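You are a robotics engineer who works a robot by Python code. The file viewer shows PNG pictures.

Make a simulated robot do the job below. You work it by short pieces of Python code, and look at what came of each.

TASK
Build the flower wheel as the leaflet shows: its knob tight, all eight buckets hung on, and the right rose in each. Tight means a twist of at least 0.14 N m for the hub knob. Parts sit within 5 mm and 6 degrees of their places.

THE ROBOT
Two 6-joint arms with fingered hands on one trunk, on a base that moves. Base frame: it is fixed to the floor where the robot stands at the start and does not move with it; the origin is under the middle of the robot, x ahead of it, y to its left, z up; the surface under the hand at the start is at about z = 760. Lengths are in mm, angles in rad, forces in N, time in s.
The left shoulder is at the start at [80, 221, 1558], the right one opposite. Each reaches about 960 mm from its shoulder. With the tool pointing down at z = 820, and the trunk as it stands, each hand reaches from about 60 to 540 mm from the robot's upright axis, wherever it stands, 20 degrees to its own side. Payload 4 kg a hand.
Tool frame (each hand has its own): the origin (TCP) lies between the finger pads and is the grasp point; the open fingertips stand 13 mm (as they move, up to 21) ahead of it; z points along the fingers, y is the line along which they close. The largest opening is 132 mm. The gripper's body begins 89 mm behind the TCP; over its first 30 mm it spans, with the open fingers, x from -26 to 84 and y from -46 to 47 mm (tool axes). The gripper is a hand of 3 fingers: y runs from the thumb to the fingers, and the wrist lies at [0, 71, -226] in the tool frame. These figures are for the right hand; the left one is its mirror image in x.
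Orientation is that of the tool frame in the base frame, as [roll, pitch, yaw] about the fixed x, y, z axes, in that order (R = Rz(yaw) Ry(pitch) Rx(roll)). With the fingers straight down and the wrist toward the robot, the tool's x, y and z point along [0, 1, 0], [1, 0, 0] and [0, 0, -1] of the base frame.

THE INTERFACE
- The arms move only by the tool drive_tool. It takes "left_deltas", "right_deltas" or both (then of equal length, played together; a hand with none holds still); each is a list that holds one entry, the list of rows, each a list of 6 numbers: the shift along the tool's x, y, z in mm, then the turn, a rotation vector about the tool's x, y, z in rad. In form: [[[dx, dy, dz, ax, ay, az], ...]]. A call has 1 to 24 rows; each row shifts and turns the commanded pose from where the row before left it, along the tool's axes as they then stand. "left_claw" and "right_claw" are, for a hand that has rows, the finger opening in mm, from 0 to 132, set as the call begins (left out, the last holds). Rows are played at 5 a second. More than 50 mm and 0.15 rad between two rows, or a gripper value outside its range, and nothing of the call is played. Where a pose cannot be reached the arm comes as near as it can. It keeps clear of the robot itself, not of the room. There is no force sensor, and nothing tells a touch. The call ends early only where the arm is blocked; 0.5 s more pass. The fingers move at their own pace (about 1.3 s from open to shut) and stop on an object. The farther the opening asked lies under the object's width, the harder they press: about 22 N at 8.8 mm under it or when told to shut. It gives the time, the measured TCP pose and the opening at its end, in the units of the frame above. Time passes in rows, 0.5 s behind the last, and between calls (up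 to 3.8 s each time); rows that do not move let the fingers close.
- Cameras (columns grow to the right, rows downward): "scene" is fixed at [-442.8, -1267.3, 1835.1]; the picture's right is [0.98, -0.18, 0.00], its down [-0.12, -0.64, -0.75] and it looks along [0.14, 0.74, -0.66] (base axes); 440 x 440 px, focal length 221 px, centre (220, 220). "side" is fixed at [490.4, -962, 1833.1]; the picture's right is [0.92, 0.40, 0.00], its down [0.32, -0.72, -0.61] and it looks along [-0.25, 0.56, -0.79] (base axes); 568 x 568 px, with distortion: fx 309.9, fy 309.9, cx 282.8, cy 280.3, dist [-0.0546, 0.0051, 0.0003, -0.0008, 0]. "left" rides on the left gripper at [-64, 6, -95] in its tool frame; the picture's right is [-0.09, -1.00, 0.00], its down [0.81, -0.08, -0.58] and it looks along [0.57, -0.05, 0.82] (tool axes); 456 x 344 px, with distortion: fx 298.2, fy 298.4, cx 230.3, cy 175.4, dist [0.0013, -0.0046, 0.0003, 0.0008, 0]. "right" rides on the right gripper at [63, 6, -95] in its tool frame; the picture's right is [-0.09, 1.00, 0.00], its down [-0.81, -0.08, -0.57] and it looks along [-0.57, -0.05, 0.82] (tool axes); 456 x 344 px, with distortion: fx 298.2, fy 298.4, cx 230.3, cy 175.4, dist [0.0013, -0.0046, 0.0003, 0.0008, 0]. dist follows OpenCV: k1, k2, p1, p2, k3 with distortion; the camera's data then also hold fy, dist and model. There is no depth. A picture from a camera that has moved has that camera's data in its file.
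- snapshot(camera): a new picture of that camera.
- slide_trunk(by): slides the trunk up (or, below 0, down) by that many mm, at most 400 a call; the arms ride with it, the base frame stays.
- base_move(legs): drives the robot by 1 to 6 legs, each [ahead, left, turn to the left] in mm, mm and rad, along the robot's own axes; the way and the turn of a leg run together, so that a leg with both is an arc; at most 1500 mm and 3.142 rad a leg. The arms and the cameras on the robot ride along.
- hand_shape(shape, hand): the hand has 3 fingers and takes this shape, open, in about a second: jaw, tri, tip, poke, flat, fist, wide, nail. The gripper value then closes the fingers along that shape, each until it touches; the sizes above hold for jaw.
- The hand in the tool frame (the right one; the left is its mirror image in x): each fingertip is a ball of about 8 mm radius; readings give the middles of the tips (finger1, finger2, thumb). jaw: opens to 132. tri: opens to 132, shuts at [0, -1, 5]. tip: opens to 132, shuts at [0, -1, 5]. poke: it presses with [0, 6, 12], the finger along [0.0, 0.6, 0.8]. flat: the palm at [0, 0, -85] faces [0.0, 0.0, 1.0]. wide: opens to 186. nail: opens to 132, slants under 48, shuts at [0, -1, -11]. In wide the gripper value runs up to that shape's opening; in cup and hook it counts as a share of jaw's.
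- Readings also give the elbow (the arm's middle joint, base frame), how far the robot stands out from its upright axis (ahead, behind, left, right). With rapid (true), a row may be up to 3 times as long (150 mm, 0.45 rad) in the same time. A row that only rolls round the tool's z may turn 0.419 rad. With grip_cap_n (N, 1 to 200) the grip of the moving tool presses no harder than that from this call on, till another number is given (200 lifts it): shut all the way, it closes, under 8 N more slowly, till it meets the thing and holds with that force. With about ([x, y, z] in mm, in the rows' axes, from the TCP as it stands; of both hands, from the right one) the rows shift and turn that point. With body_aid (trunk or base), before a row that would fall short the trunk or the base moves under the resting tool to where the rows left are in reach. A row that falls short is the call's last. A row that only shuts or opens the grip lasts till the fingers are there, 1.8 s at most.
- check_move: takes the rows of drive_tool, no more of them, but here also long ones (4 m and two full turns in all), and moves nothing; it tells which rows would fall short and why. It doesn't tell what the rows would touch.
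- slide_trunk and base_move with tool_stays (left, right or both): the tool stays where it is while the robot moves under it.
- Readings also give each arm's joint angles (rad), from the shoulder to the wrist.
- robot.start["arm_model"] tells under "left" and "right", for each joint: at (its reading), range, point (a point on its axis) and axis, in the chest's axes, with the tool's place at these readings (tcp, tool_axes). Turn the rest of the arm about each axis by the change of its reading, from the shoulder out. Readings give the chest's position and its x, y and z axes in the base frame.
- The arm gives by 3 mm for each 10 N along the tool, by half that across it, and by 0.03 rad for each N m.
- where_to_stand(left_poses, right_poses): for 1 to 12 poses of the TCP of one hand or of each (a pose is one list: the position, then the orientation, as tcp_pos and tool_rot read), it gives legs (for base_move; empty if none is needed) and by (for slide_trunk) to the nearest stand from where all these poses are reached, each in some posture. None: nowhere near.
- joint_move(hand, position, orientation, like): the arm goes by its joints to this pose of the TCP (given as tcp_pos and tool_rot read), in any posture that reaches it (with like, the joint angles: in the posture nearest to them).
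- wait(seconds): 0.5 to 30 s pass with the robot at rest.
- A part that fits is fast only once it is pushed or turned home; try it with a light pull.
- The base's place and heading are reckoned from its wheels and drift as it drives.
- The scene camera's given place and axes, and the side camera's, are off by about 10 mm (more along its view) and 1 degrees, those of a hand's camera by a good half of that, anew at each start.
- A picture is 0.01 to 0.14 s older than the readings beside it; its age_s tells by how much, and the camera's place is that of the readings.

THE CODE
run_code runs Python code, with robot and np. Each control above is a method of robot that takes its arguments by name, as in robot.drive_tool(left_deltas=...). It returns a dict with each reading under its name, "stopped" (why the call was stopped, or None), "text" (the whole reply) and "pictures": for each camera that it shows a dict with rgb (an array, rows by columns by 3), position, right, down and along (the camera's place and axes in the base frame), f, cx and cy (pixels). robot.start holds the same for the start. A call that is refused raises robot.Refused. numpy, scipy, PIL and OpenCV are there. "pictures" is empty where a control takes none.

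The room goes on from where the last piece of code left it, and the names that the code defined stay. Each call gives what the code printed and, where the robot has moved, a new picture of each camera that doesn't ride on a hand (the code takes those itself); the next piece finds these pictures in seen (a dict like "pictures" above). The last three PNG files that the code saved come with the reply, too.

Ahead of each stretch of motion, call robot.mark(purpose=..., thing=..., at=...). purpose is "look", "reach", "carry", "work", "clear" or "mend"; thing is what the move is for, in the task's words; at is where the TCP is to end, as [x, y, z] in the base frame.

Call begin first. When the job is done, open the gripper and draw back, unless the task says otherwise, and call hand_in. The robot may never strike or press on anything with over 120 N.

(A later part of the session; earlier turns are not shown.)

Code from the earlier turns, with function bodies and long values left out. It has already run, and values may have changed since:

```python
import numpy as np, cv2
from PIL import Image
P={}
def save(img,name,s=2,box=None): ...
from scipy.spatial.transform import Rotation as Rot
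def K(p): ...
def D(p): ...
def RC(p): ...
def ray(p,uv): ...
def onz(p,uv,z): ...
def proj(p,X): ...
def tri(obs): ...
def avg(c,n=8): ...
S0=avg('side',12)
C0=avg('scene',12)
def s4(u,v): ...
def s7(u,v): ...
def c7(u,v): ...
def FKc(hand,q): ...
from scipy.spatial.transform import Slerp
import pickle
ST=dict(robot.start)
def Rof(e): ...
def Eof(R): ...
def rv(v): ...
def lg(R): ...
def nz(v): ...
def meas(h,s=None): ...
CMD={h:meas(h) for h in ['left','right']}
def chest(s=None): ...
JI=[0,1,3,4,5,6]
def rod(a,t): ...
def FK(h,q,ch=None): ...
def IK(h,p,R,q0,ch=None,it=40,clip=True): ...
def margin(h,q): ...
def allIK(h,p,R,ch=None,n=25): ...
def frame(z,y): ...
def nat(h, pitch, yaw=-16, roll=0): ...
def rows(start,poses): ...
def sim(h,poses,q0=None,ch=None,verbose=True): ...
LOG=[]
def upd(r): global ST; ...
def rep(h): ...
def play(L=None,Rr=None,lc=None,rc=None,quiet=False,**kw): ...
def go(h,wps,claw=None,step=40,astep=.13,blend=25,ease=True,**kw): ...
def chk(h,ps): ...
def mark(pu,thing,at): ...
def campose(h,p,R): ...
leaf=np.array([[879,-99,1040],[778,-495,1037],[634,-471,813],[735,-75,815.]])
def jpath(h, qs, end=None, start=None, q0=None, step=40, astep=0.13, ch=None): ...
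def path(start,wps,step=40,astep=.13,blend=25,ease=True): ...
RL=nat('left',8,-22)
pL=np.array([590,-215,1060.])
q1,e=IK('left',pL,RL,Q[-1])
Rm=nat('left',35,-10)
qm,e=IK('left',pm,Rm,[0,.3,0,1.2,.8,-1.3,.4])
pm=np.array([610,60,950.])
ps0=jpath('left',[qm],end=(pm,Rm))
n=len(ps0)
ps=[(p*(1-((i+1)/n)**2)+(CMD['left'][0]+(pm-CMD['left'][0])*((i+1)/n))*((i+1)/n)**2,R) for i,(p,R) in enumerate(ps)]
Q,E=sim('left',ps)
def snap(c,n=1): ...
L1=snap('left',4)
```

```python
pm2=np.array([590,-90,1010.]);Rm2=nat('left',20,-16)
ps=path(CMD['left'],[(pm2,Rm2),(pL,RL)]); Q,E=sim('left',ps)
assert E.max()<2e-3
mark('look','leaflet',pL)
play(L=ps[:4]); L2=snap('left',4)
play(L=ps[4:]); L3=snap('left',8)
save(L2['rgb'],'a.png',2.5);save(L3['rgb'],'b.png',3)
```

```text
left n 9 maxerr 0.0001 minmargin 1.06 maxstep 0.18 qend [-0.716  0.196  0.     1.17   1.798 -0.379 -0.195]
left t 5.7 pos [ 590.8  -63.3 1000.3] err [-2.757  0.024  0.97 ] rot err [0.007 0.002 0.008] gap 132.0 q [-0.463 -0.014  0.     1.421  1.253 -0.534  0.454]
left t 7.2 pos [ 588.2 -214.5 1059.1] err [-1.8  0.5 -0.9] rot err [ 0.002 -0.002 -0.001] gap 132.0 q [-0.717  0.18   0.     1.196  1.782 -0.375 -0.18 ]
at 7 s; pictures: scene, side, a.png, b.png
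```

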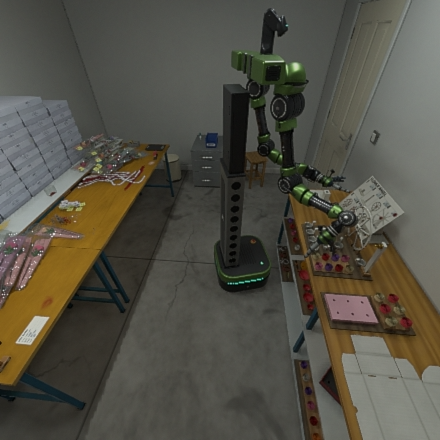

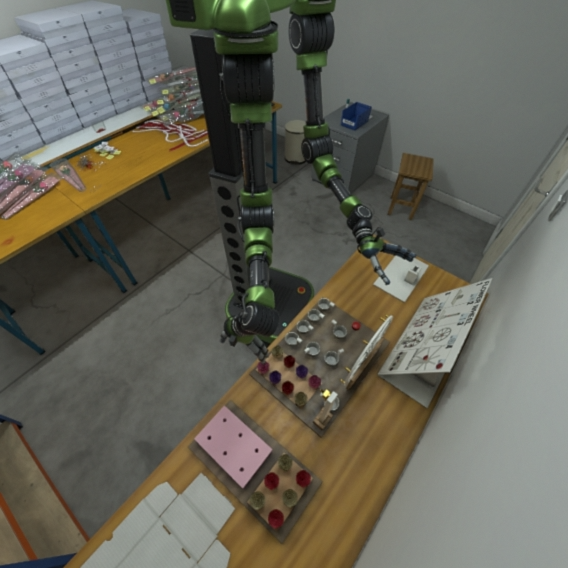

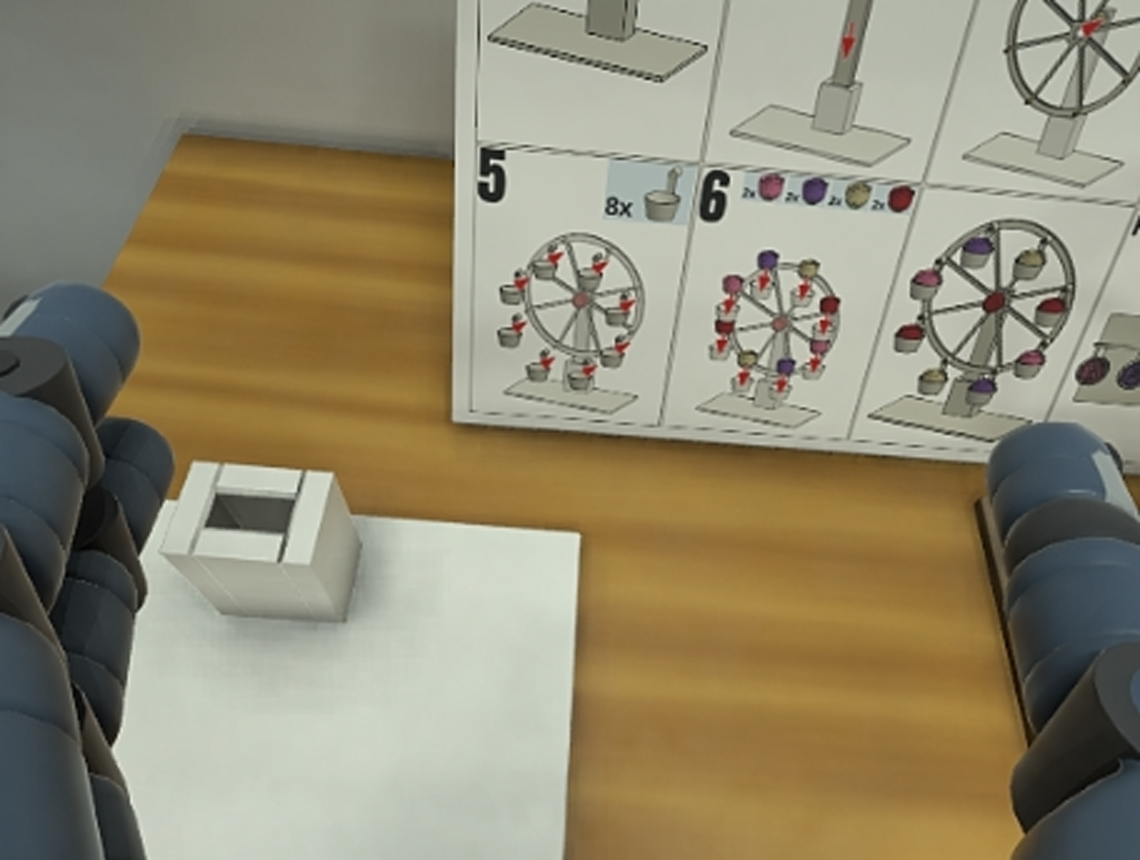

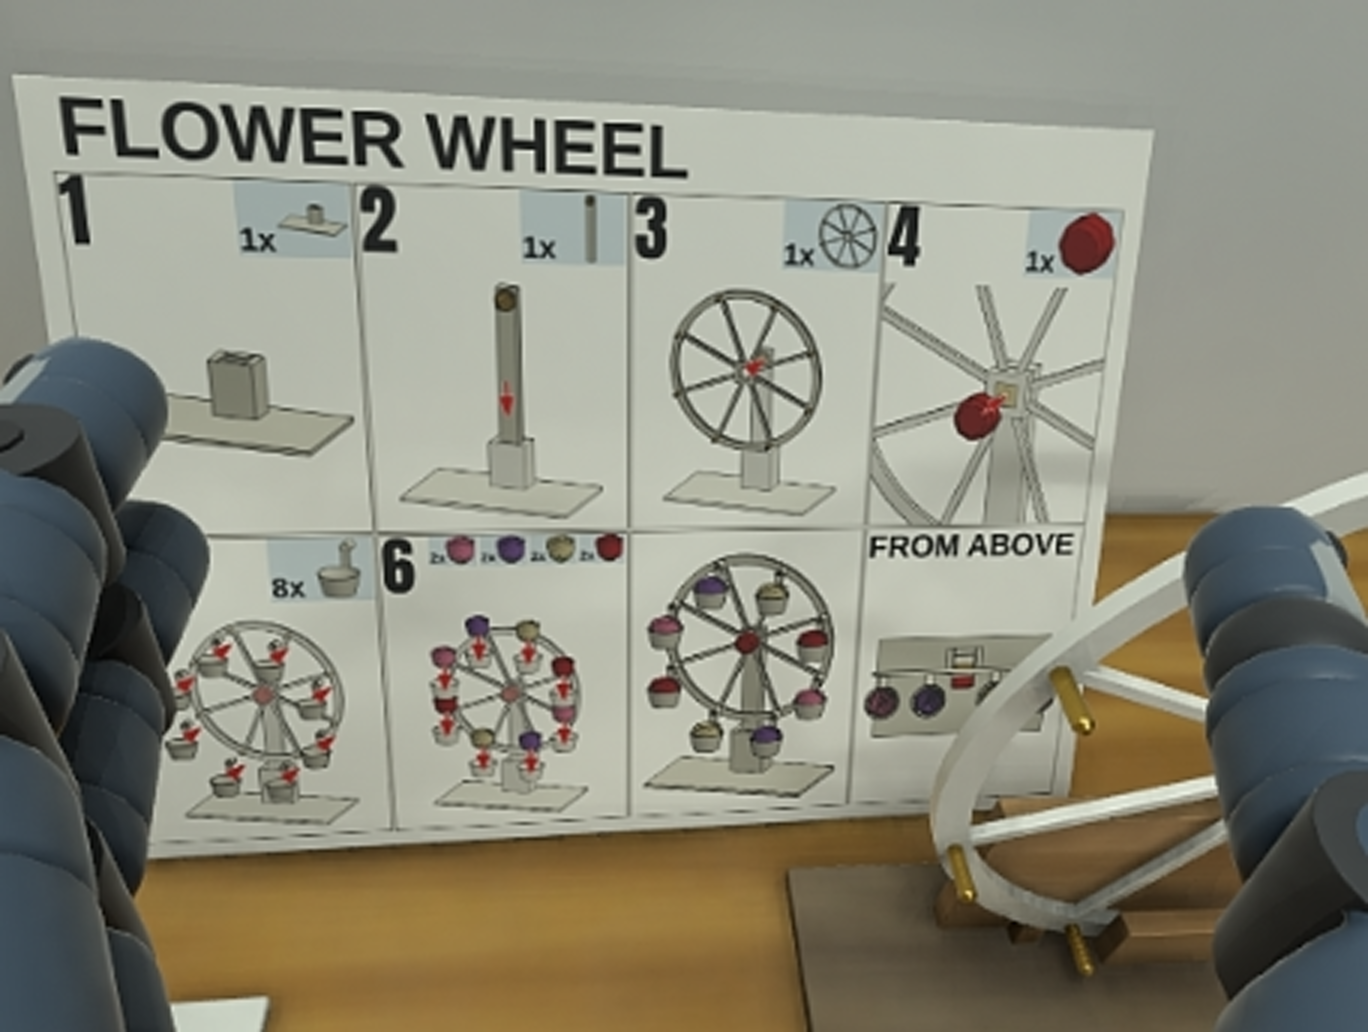

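```python
save(L3['rgb'],'a.png',8,(205,60,375,280))
save(L3['rgb'],'b.png',9,(85,170,215,285))
save(L2['rgb'],'c.png',6,(180,50,456,185))
pickle.dump((L1,L2,L3,S0,C0),open('pics0.pkl','wb'))
```

```text
at 7 s; pictures: a.png, b.png, c.png
```

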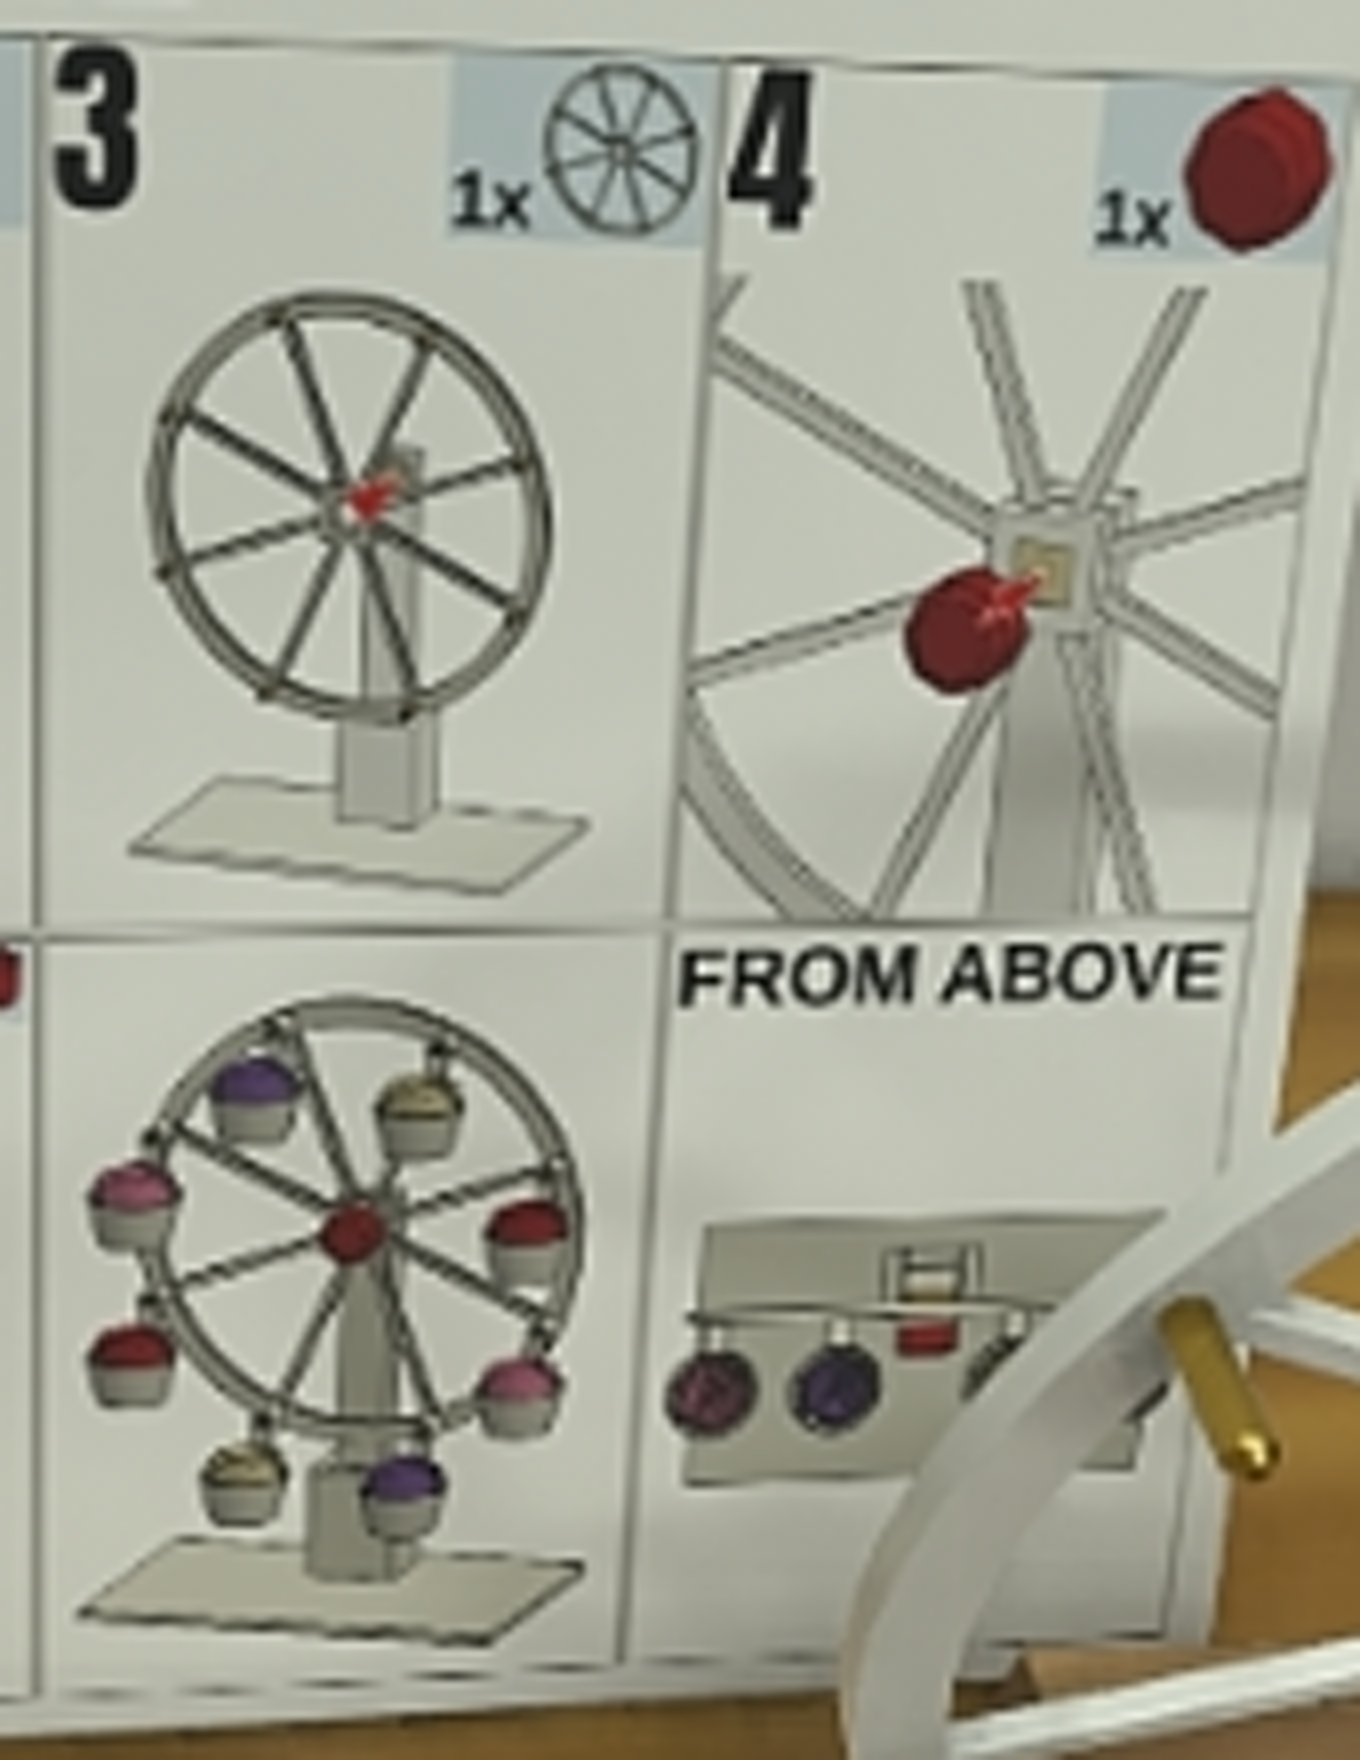

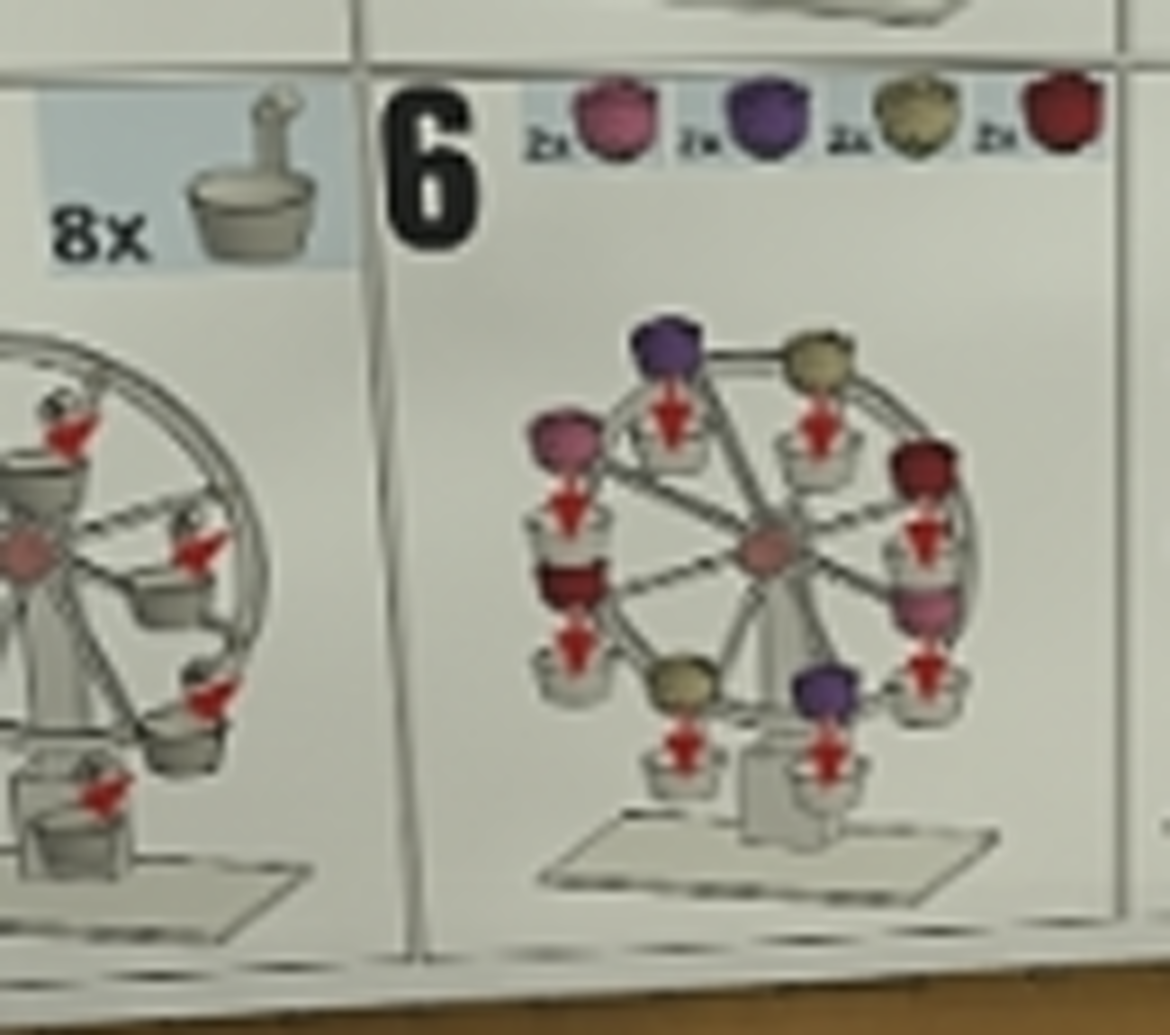

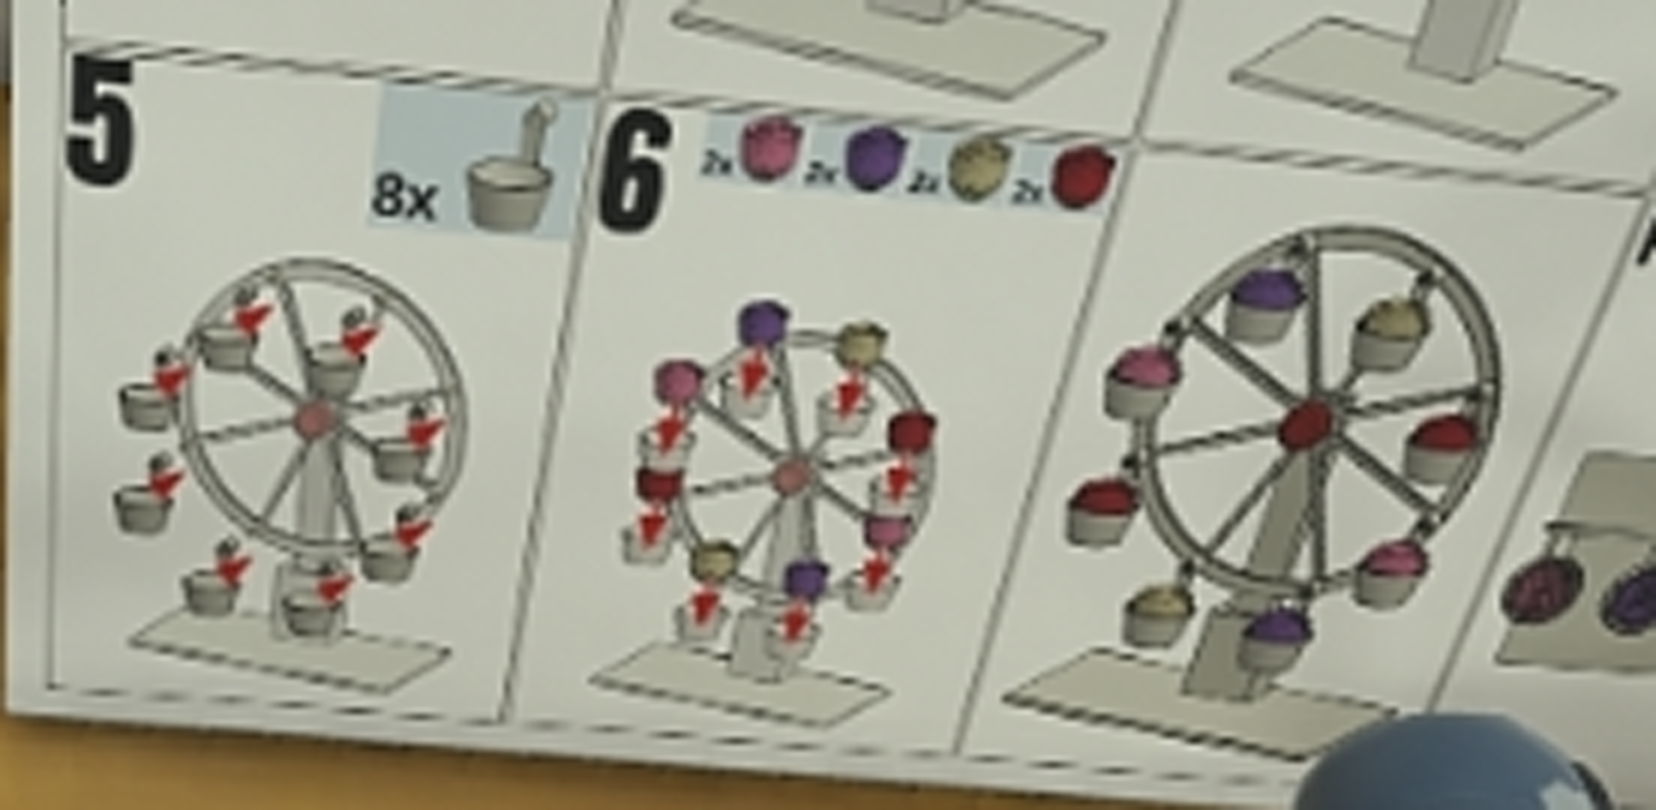

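```python
c0,Rc0=chest(); print(c0, ST['trunk travel left (down, up)'], ST['robot x, y, heading'])
def l25(u,v): return np.array([u,v])/2.5-.3
for nm,a,b in [('sTL',(545,290),(193,462)),('sTR',(701,315),(333,472)),('sBR',(690,417),(319,565)),('sBL',(525,391),(162,552)),('plateTR',(896,402),(580,534)),('footR',(655,477),(346,622)),('footL',(526,456),(222,613)),('holeTL',(574,329),(216,493)),('holeTR',(661,342),(294,499)),('holeBR',(657,380),(286,534)),('holeBL',(567,366),(204,528)),('leafBL',(749,264),(453,421))]:
    print(nm,*tri([(L1,l25(*a)),(L2,l25(*b))]))
tests=[('tower',(500,-677,930),nat('right',20)),('ins',(667,29,930),nat('right',20)),('ins2',(667,29,1030),nat('right',20)),('wheel',(580,-440,900),nat('right',15)),('wins',(630,40,1000),nat('right',15)),
('knob',(505,-290,785),nat('right',90)),('k0',(620,42,1000),nat('right',0)),('k-90',(620,42,1000),nat('right',0,roll=-90)),('k+60',(620,42,1000),nat('right',0,roll=60)),
('b1',(370,-270,790),nat('right',45)),('b2',(320,-450,790),nat('right',45)),('b3',(450,-450,790),nat('right',45,60)),('hangtop',(610,40,1065),nat('right',45)),('hanglow',(610,90,835),nat('right',45))]
for dz in (-100,-200,-300):
    print('dz',dz); ch=(c0+[0,0,dz],Rc0)
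    for nm,p,R in tests:
        s=allIK('right',np.array(p,float),R,ch,n=10); print(' ',nm,[ (np.round(q[JI],2).tolist(),round(margin('right',q),2)) for q in s if abs(q[4])<2.3])
```

```text
[   2.2   -3.4 1558. ] [-811.0, 29.0] [4.9, -1.1, -0.002]
sTL [702.142  49.615 834.03 ] [array([-0. ,  0.7]), array([-0. , -0.6])]
sTR [687.761  -2.851 835.195] [array([-0. ,  0.7]), array([-0. , -0.6])]
sBR [653.281   5.345 827.649] [array([-0.1,  1. ]), array([ 0. , -0.9])]
sBL [666.686  59.887 830.93 ] [array([-0. ,  0.4]), array([ 0. , -0.4])]
plateTR [ 675.078 -105.837  765.334] [array([-0.1,  0.9]), array([-0. , -0.8])]
footR [651.754   6.478 764.958] [array([-0. ,  0.5]), array([ 0. , -0.5])]
footL [665.889  58.861 765.15 ] [array([-0. ,  0.4]), array([ 0. , -0.4])]
holeTL [687.331  41.173 832.64 ] [array([-0. ,  0.5]), array([-0. , -0.4])]
holeTR [679.22   12.346 833.808] [array([-0. ,  0.7]), array([-0. , -0.6])]
holeBR [665.536  15.746 832.933] [array([-0.1,  0.9]), array([ 0. , -0.8])]
holeBL [673.584  45.157 832.273] [array([-0. ,  0.8]), array([ 0. , -0.7])]
leafBL [750.433 -53.988 764.656] [array([-0. ,  0.6]), array([-0. , -0.5])]
dz -100
  tower [([1.17, 0.4, 0.92, 1.3, -1.55, -0.02], np.float64(0.46))]
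  ins [([-0.59, 0.18, 1.24, 2.29, 0.17, -0.46], np.float64(0.57)), ([-0.59, 0.18, 1.24, -0.85, -0.18, 2.68], np.float64(0.32))]
  ins2 [([-0.59, 0.15, 1.57, -0.31, -0.44, 2.12], np.float64(0.88))]
  wheel [([0.69, -0.01, 1.33, 1.47, -1.1, -0.02], np.float64(0.91))]
  wins [([-0.67, 0.08, 1.52, -0.79, -0.32, 2.55], np.float64(0.45))]
  knob [([0.32, 0.15, 1.28, 0.7, -1.5, 1.45], np.float64(0.51))]
  k0 [([-0.7, 0.08, 1.35, 1.11, 0.32, 0.48], np.float64(1.16)), ([-0.7, 0.08, 1.35, -2.03, -0.32, -2.66], np.float64(0.34))]
  k-90 [([-0.79, 0.22, 1.38, -0.8, -1.21, 1.21], np.float64(0.8))]
  k+60 [([-0.75, 0.24, 0.94, 0.57, 1.15, 1.85], np.float64(0.86))]
  b1 [([0.54, -0.55, 1.72, -2.01, 1.0, -2.71], np.float64(0.29)), ([0.55, -0.54, 1.72, 1.13, -1.0, 0.43], np.float64(0.61))]
  b2 [([1.31, -0.25, 1.53, -2.21, 1.67, -3.0], np.float64(0.01)), ([1.31, -0.25, 1.52, 0.93, -1.67, 0.15], np.float64(0.34))]
  b3 []
  hangtop [([-0.59, 0.2, 1.86, 0.0, -1.06, 2.14], np.float64(0.71))]
  hanglow [([-0.68, 0.26, 1.09, -0.21, -0.36, 2.38], np.float64(0.62))]
dz -200
  tower [([1.17, 0.34, 1.31, -1.83, 1.64, -2.84], np.float64(0.16)), ([1.17, 0.34, 1.31, 1.31, -1.64, 0.3], np.float64(0.37))]
  ins [([-0.59, 0.15, 1.57, -0.31, -0.44, 2.12], np.float64(0.88))]
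  ins2 [([-0.59, 0.2, 1.8, -0.2, -0.71, 1.99], np.float64(0.76))]
  wheel [([0.69, -0.07, 1.69, -1.81, 1.15, -2.83], np.float64(0.17)), ([0.69, -0.07, 1.69, 1.33, -1.15, 0.31], np.float64(0.86))]
  wins [([-0.67, 0.1, 1.79, -0.44, -0.56, 2.16], np.float64(0.78))]
  knob [([0.32, 0.13, 1.61, 0.71, -1.73, 1.65], np.float64(0.28))]
  k0 [([-0.7, 0.05, 1.67, 2.05, 0.32, -0.5], np.float64(0.81)), ([-0.7, 0.05, 1.67, -1.09, -0.32, 2.64], np.float64(0.36))]
  k-90 [([-0.79, 0.23, 1.65, -0.75, -1.42, 1.01], np.float64(0.59))]
  k+60 [([-0.75, 0.14, 1.39, 0.7, 0.87, 1.61], np.float64(1.12))]
  b1 [([0.54, -0.64, 2.07, -2.14, 1.13, -2.45], np.float64(0.49)), ([0.54, -0.64, 2.07, 1.0, -1.13, 0.69], np.float64(0.49))]
  b2 [([1.31, -0.32, 1.88, -2.17, 1.84, -2.76], np.float64(0.17)), ([1.31, -0.32, 1.88, 0.97, -1.84, 0.38], np.float64(0.17))]
  b3 []
  hangtop [([-0.59, 0.33, 2.0, 0.0, -1.34, 2.14], np.float64(0.56))]
  hanglow [([-0.68, 0.21, 1.45, -0.12, -0.67, 2.28], np.float64(0.72))]
dz -300
  tower [([1.17, 0.37, 1.56, -1.81, 1.71, -2.57], np.float64(0.3)), ([1.17, 0.37, 1.56, 1.34, -1.71, 0.57], np.float64(0.3))]
  ins [([-0.59, 0.2, 1.8, -0.2, -0.71, 1.99], np.float64(0.76))]
  ins2 [([-0.59, 0.32, 1.96, -0.16, -0.98, 1.92], np.float64(0.61))]
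  wheel [([0.69, -0.05, 1.96, -1.92, 1.23, -2.53], np.float64(0.47)), ([0.69, -0.05, 1.96, 1.22, -1.23, 0.61], np.float64(0.61))]
  wins [([-0.67, 0.19, 1.98, -0.31, -0.83, 2.0], np.float64(0.58))]
  knob [([0.32, 0.18, 1.84, 0.76, -1.94, 1.84], np.float64(0.07))]
  k0 [([-0.7, 0.1, 1.91, -0.6, -0.52, 2.11], np.float64(0.65))]
  k-90 [([-0.79, 0.32, 1.83, -0.74, -1.62, 0.82], np.float64(0.39))]
  k+60 [([-0.75, 0.14, 1.68, -2.22, -0.67, -1.83], np.float64(0.64)), ([-0.75, 0.14, 1.68, 0.92, 0.67, 1.31], np.float64(0.89))]
  b1 [([0.54, -0.68, 2.38, -2.23, 1.29, -2.21], np.float64(0.19)), ([0.54, -0.68, 2.38, 0.92, -1.29, 0.93], np.float64(0.19))]
  b2 [([1.3, -0.31, 2.17, -2.08, 1.99, -2.49], np.float64(0.01)), ([1.31, -0.31, 2.17, 1.06, -1.99, 0.65], np.float64(0.01))]
  b3 []
  hangtop [([-0.59, 0.52, 2.07, 0.0, -1.6, 2.14], np.float64(0.41))]
  hanglow [([-0.68, 0.25, 1.7, -0.09, -0.95, 2.24], np.float64(0.76))]
at 7 s; pictures: none, as the robot has not moved
```

```python
def mixpath(h,p1,R1,qguess,via=None,step=40,astep=.13,ch=None,q0=None,start=None):
    start=start or CMD[h]
    q1,e=IK(h,p1,R1,qguess,ch); assert e<2e-3,e
    ps0=jpath(h,[q1],end=(p1,R1),start=start,q0=q0,step=step,astep=astep,ch=ch)
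    return ps0
pR=np.array([400,-565,1020.]);RR=nat('right',18,-30)
print(allIK('right',pR,RR,n=10)); print(allIK('right',pR,RR,(c0+[0,0,-200],Rc0),n=10))
psR=mixpath('right',pR,RR,[1.0,0,0,1.3,1.2,-1.3,.1]); Q,E=sim('right',psR); print(np.array([p for p,R in psR]))
pL2=np.array([490,-200,1000.]);RL2=nat('left',25,-70)
psL=path(CMD['left'],[(pL2,RL2)]); Q,E=sim('left',psL); print(Q)
print(allIK('left',pL2,RL2,(c0+[0,0,-200],Rc0),n=10))
objs=np.array([[506,-677,1015],[505,-680,780],[580,-440,900],[505,-290,780],[397,-276,835],[488,-450,835],[600,-360,1000]])
print(proj(campose('right',pR,RR),objs)); print(proj(campose('left',pL2,RL2),objs))
```

```text
[array([ 1.246, -0.15 ,  0.   ,  1.562,  1.351, -1.412,  0.079])]
[array([ 1.245, -0.137,  0.   ,  2.139, -1.841,  1.559, -2.488]), array([ 1.245, -0.137,  0.   ,  2.139,  1.3  , -1.559,  0.653])]
right n 20 maxerr 0.0000 minmargin 0.14 maxstep 0.12 qend [ 1.246 -0.15   0.     1.562  1.351 -1.412  0.079]
[[ 225.919 -620.987  934.069]
 [ 245.073 -613.25   923.307]
 [ 264.036 -605.665  915.91 ]
 [ 282.443 -598.452  911.575]
 [ 299.992 -591.778  909.994]
 [ 316.428 -585.768  910.868]
 [ 331.585 -580.483  913.823]
 [ 345.329 -575.96   918.543]
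 [ 357.571 -572.201  924.723]
 [ 368.258 -569.185  932.075]
 [ 377.39  -566.863  940.328]
 [ 384.979 -565.176  949.246]
 [ 391.072 -564.053  958.617]
 [ 395.735 -563.415  968.262]
 [ 399.049 -563.179  978.031]
 [ 401.106 -563.267  987.803]
 [ 402.004 -563.6    997.485]
 [ 401.84  -564.11  1007.011]
 [ 400.701 -564.732 1016.333]
 [ 400.    -565.    1020.   ]]
left n 8 maxerr 0.0001 minmargin 0.56 maxstep 0.16 qend [-0.462  0.249  0.     1.11   1.261 -1.443  0.11 ]
[[-0.684  0.174  0.     1.203  1.662 -0.473 -0.071]
 [-0.637  0.153  0.     1.234  1.531 -0.633  0.04 ]
 [-0.592  0.146  0.     1.247  1.452 -0.796  0.095]
 [-0.551  0.152  0.     1.243  1.397 -0.957  0.122]
 [-0.516  0.169  0.     1.223  1.353 -1.111  0.132]
 [-0.488  0.196  0.     1.187  1.314 -1.257  0.13 ]
 [-0.468  0.232  0.     1.136  1.276 -1.392  0.118]
 [-0.462  0.249  0.     1.11   1.261 -1.443  0.11 ]]
[array([-0.461,  0.235,  0.   ,  1.72 , -1.899,  1.636, -2.467]), array([-0.461,  0.235,  0.   ,  1.72 ,  1.242, -1.636,  0.675])]
[[ 289.035   -0.986]
 [ 279.126  190.618]
 [  24.728  187.543]
 [ -40.848  380.995]
 [-118.937  555.315]
 [  94.322  288.321]
 [-204.505  137.277]]
[[ 374.763 -168.227]
 [ 311.235   22.338]
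 [ 228.206   17.244]
 [ 230.83   200.766]
 [ 334.741  231.257]
 [ 293.779   83.349]
 [ 169.339  -66.909]]
at 7 s; pictures: none, as the robot has not moved
```

```python
psR=[(np.r_[p[:2],max(p[2],938+i*1.0)],R) for i,(p,R) in enumerate(psR)]
Q,E=sim('right',psR); assert E.max()<2e-3
RL2=nat('left',17,-66)
psL=path(CMD['left'],[(pL2,RL2)],astep=.055); Q,E=sim('left',psL)
mark('reach','tower',pR)
play(L=psL,Rr=psR)
r=upd(robot.slide_trunk(by=-200,tool_stays='both')); rep('left');rep('right'); print(ST['chest position'])
L4=snap('left',4); R1=snap('right',4)
save(L4['rgb'],'a.png',3);save(R1['rgb'],'b.png',3)
```

```text
right n 20 maxerr 0.0000 minmargin 0.12 maxstep 0.12 qend [ 1.246 -0.15   0.     1.562  1.351 -1.412  0.079]
left n 16 maxerr 0.0000 minmargin 0.65 maxstep 0.07 qend [-0.462  0.214  0.     1.067  1.397 -1.356 -0.058]
left t 12.5 pos [ 489.4 -200.3 1000.6] err [-0.6 -0.3  0.6] rot err [-0.005 -0.002  0.003] gap 132.0 q [-0.466  0.199  0.     1.093  1.398 -1.353 -0.049]
right t 12.5 pos [ 400.2 -562.8 1019.2] err [ 0.2  2.2 -0.8] rot err [ 0.004 -0.002 -0.006] gap 131.8 q [ 1.251 -0.159  0.     1.569  1.354 -1.414  0.08 ]
left t 16.0 pos [ 489.8 -200.5 1000.9] err [-0.2 -0.5  0.9] rot err [-0.001  0.     0.003] gap 132.0 q [-0.466  0.154  0.     1.747  1.302 -1.491  0.552]
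right t 16.0 pos [ 399.5 -563.  1020.7] err [-0.5  2.   0.7] rot err [ 0.004 -0.002 -0.006] gap 131.8 q [ 1.251 -0.145  0.     2.147  1.304 -1.559  0.656]
[2.2, -1.5, 1359.2]
at 16 s; pictures: scene, side, a.png, b.png
```

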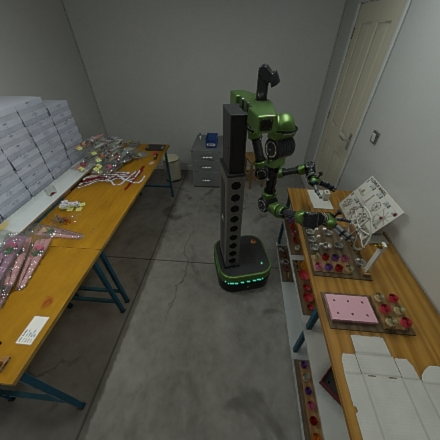

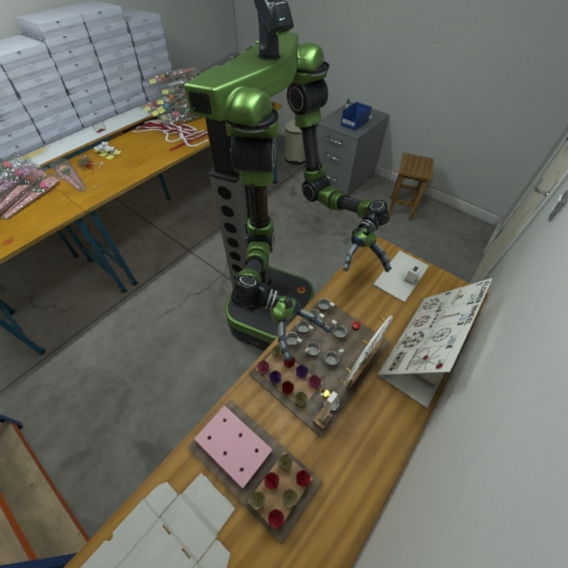

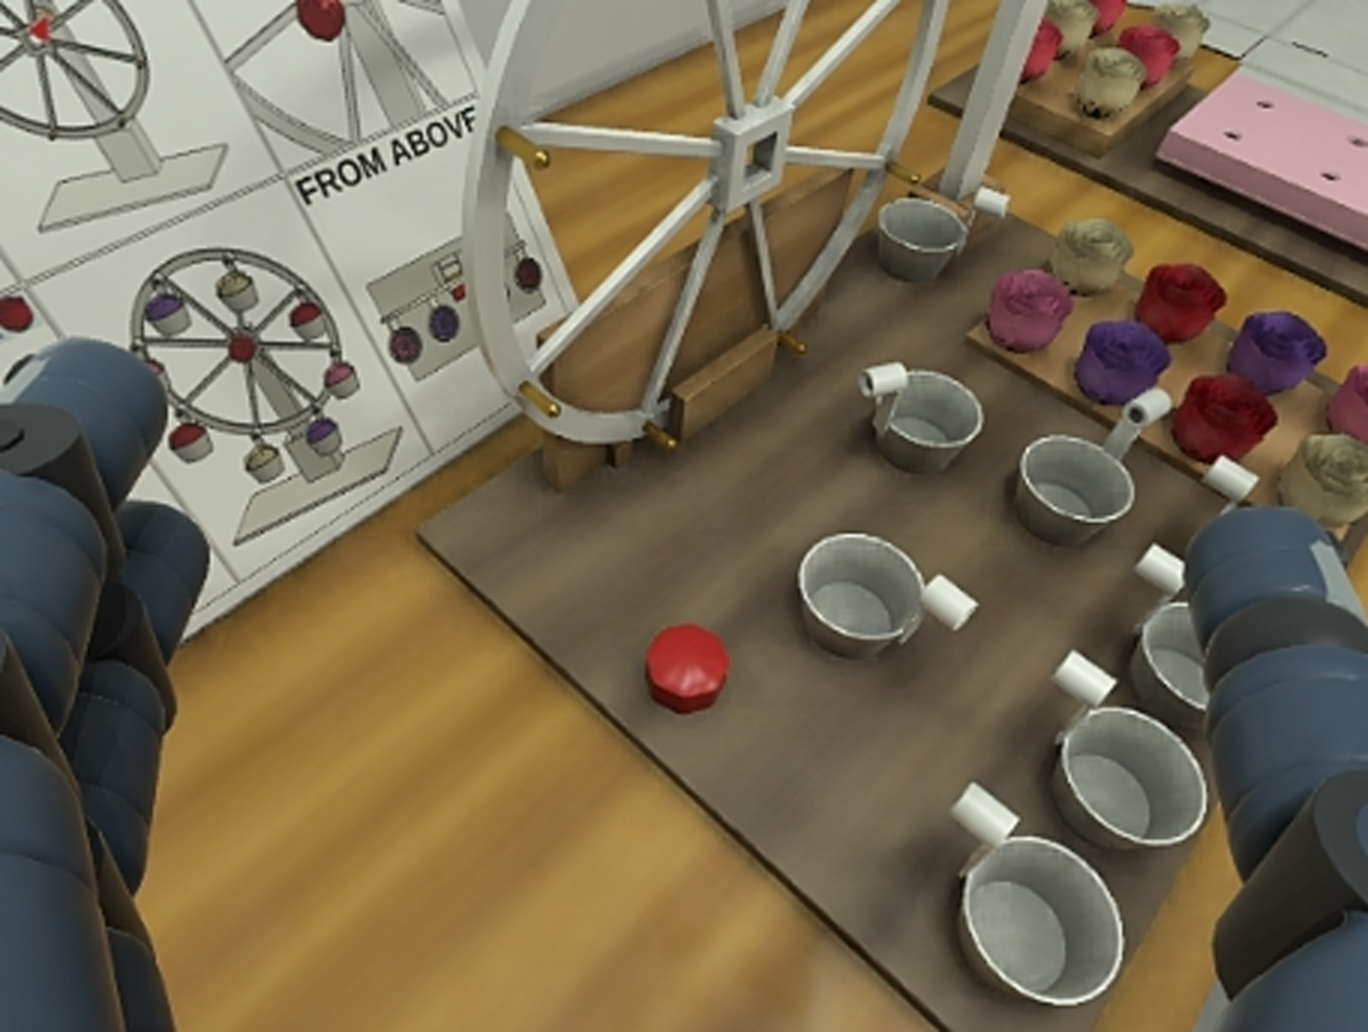

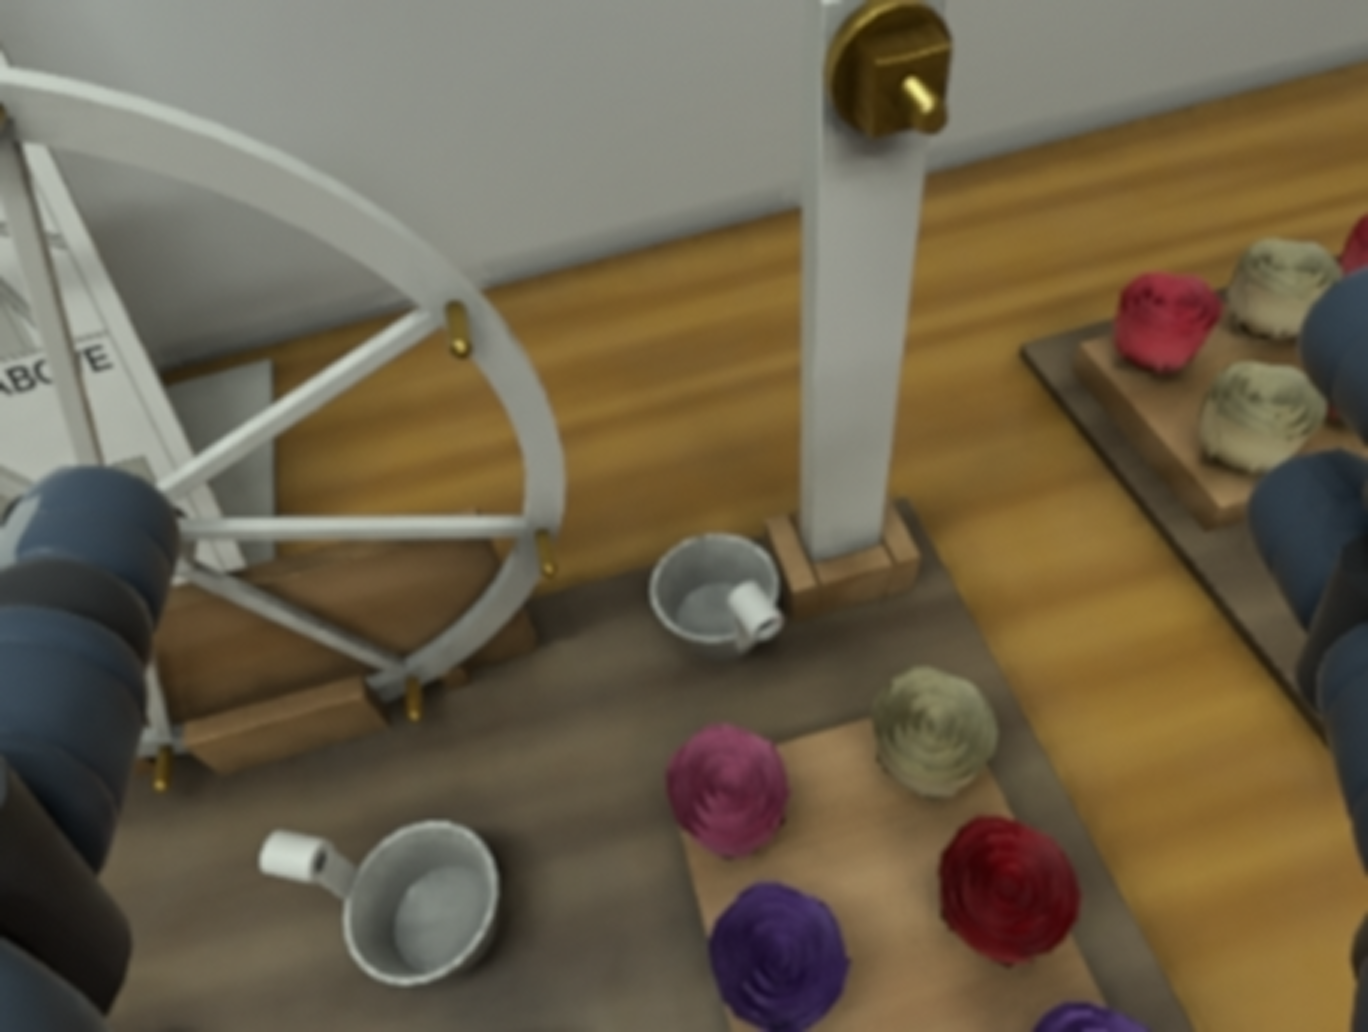

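```python
# camera model tied to tool pose
MNT={}
for h in ['left','right']:
    p0,R0=meas(h,robot.start); MNT[h]=(R0.T@(P[h]['position']-p0),R0.T@RC(P[h])); print(h,MNT[h])
def toolpose(p):
    h=p['cam']; o,Rt=MNT[h]; R=RC(p['raw'])@Rt.T; return p['raw']['position']-R@o,R
PIC={}
def reg(name,p,cam):
    p=dict(p); p['cam']=cam; p['raw']={k:np.array(p[k]) for k in ('position','right','down','along')}; p['name']=name; PIC[name]=p; return p
for n_,p_,c_ in [('L1',L1,'left'),('L2',L2,'left'),('L3',L3,'left'),('L4',L4,'left'),('R1',R1,'right'),('S0',S0,'side'),('C0',C0,'scene')]: reg(n_,p_,c_)
def view(p,name,box=None,s=3,lines=(),pts=(),grid=0,gain=1.0):
    img=p['rgb']; H_,W_=img.shape[:2]; box=box or (0,0,W_,H_); box=[int(round(b)) for b in box]
    box=[max(0,box[0]),max(0,box[1]),min(W_,box[2]),min(H_,box[3])]
    im=cv2.resize(img[box[1]:box[3],box[0]:box[2]],None,fx=s,fy=s,interpolation=cv2.INTER_CUBIC)
    im=np.ascontiguousarray(np.clip(im*gain,0,255).astype(np.uint8))
    f=lambda uv:((np.array(uv)-box[:2]+.5)*s-.5)
    for i,l in enumerate(lines):
        col=(255,0,0)
        if isinstance(l,tuple): l,col=l
        uv=f(proj(p,np.array(l,float))); cv2.polylines(im,[np.round(np.clip(uv,-9000,9000)*16).astype(np.int32)],False,col,1,cv2.LINE_AA,4)
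    for X in pts:
        uv=f(proj(p,X) if len(X)==3 else X); cv2.drawMarker(im,tuple(int(round(x)) for x in uv),(0,255,0),cv2.MARKER_CROSS,9,1)
    if grid:
        for x in range(-(-box[0]//grid)*grid,box[2],grid):
            X=int(f((x,0))[0]); cv2.line(im,(X,0),(X,8),(255,255,0),1); cv2.putText(im,str(x),(X-12,20),0,.4,(255,255,0),1)
        for y in range(-(-box[1]//grid)*grid,box[3],grid):
            Y=int(f((0,y))[1]); cv2.line(im,(0,Y),(8,Y),(255,255,0),1); cv2.putText(im,str(y),(10,Y+4),0,.4,(255,255,0),1)
    if name: Image.fromarray(im).save(name)
    return im
def circ(c,n,r,N=32):
    n=nz(n); a=nz(np.cross(n,[.3,.2,.93])); b=np.cross(n,a); t=np.linspace(0,2*np.pi,N+1)
    return np.array(c)+r*(np.outer(np.cos(t),a)+np.outer(np.sin(t),b))
for nm,h,fn in (('L4','left','a.png'),('R1','right','b.png')):
    p=PIC[nm]; tp,tR=toolpose(p); print(tp,meas(h)[0],lg(tR@meas(h)[1].T), ST[h+'_fingertips'])
    T=[tp+tR@np.array(t) for t in ST[h+'_fingertips']]
    view(p,fn,s=2.5,lines=[circ(t,t-p['position'],8) for t in T])
```

```text
left (array([-65.097,   5.13 , -96.138]), array([[-0.091,  0.814,  0.574],
       [-0.996, -0.073, -0.054],
       [-0.002, -0.577,  0.817]]))
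right (array([ 62.987,   5.899, -92.316]), array([[-0.094, -0.815, -0.572],
       [ 0.996, -0.077, -0.053],
       [-0.001, -0.575,  0.818]]))
[ 491.309 -202.235 1000.018] [ 489.8 -200.5 1000.9] [-0.002  0.     0.001] [[-12.1, 73.8, 4.1], [12.2, 73.8, 5.0], [-0.1, -74.8, 3.6]]
[ 398.959 -562.96  1021.021] [ 399.5 -563.  1020.7] [-0.001  0.001  0.002] [[11.6, 73.9, 4.2], [-11.8, 73.6, 4.9], [-0.2, -74.5, 3.9]]
at 16 s; pictures: a.png, b.png
```

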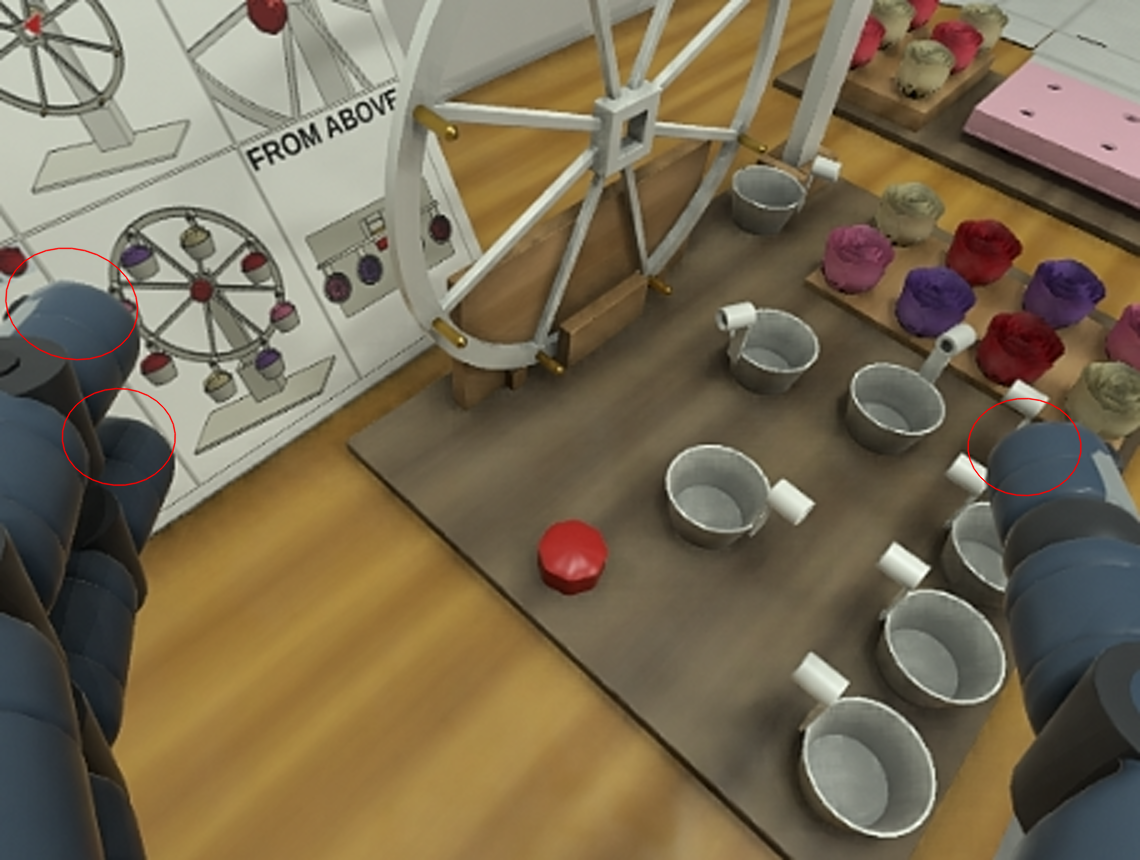

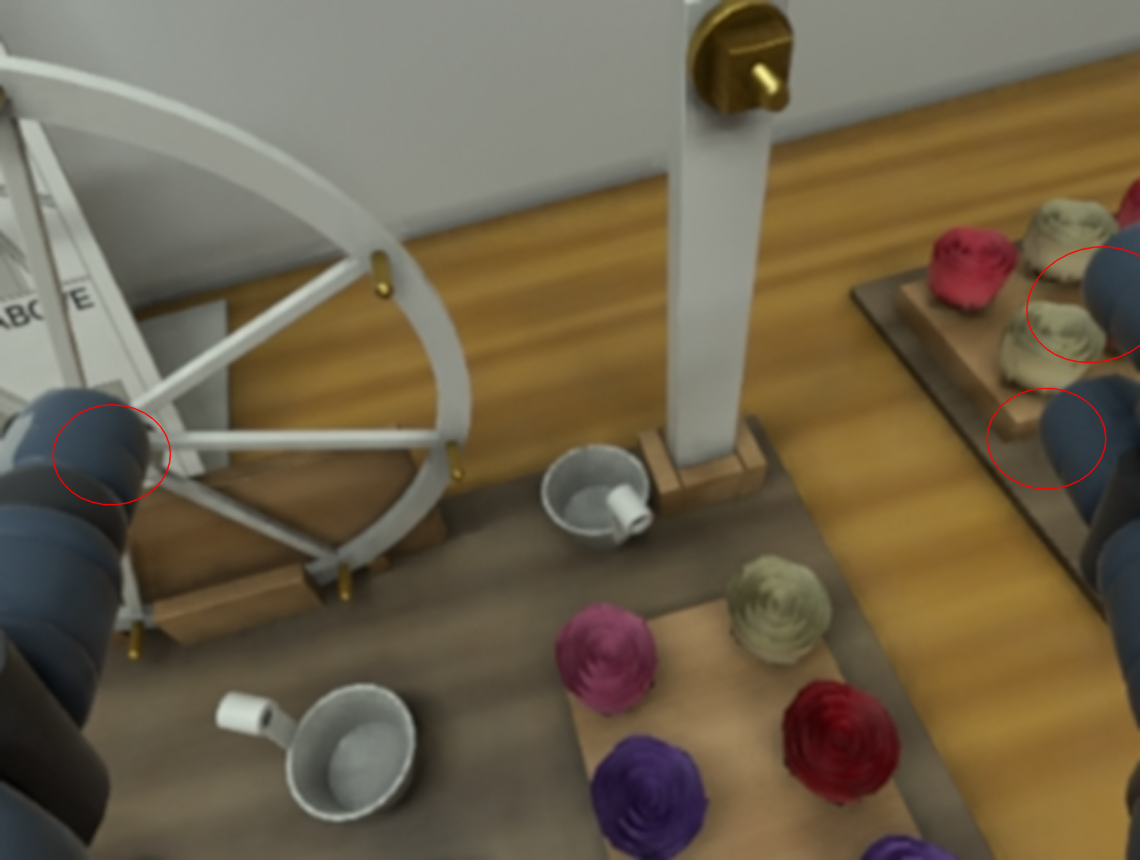

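```python
for nm,i in (('L1',0),('L2',1),('L3',2),('L4',None)):
    s=LOG[i] if i is not None else ST; p0,R0=meas('left',s); p=PIC[nm]
    print(nm,R0.T@(p['position']-p0),lg(MNT['left'][1].T@R0.T@RC(p)))
p0,R0=meas('right');print(R0.T@(R1['position']-p0))
for i in range(3):
    r=robot.snapshot(camera='left'); print(r.keys() if i==0 else '',r['pictures']['left']['position'],r['pictures']['left']['along'],r.get('left_tcp_pos'))
print(r['text'])
view(PIC['L4'],'a.png',(130,0,370,180),6,grid=10)
view(PIC['R1'],'b.png',(0,90,340,344),4,grid=10)
S1=reg('S1',avg('side',12),'side'); C1=reg('C1',avg('scene',12),'scene')
view(PIC['S0'],'c.png',(245,240,445,445),6,grid=10)
```

```text
L1 [-64.916   3.493 -94.32 ] [ 0.002  0.001 -0.003]
L2 [-64.315   4.149 -95.166] [ 0.002  0.002 -0.002]
L3 [-66.054   3.827 -94.499] [ 0.002 -0.002 -0.004]
L4 [-64.75    5.798 -93.874] [ 0.002  0.    -0.002]
[ 63.186   6.077 -92.852]
dict_keys(['stopped', 'text', 'taken', 'pictures']) [ 466.1 -133.4 1090.2] [ 0.202 -0.584 -0.787] None
 [ 466.1 -133.4 1090.2] [ 0.202 -0.584 -0.787] None
 [ 466.1 -133.4 1090.2] [ 0.202 -0.584 -0.787] None
taken
at 16 s; pictures: a.png, b.png, c.png
```

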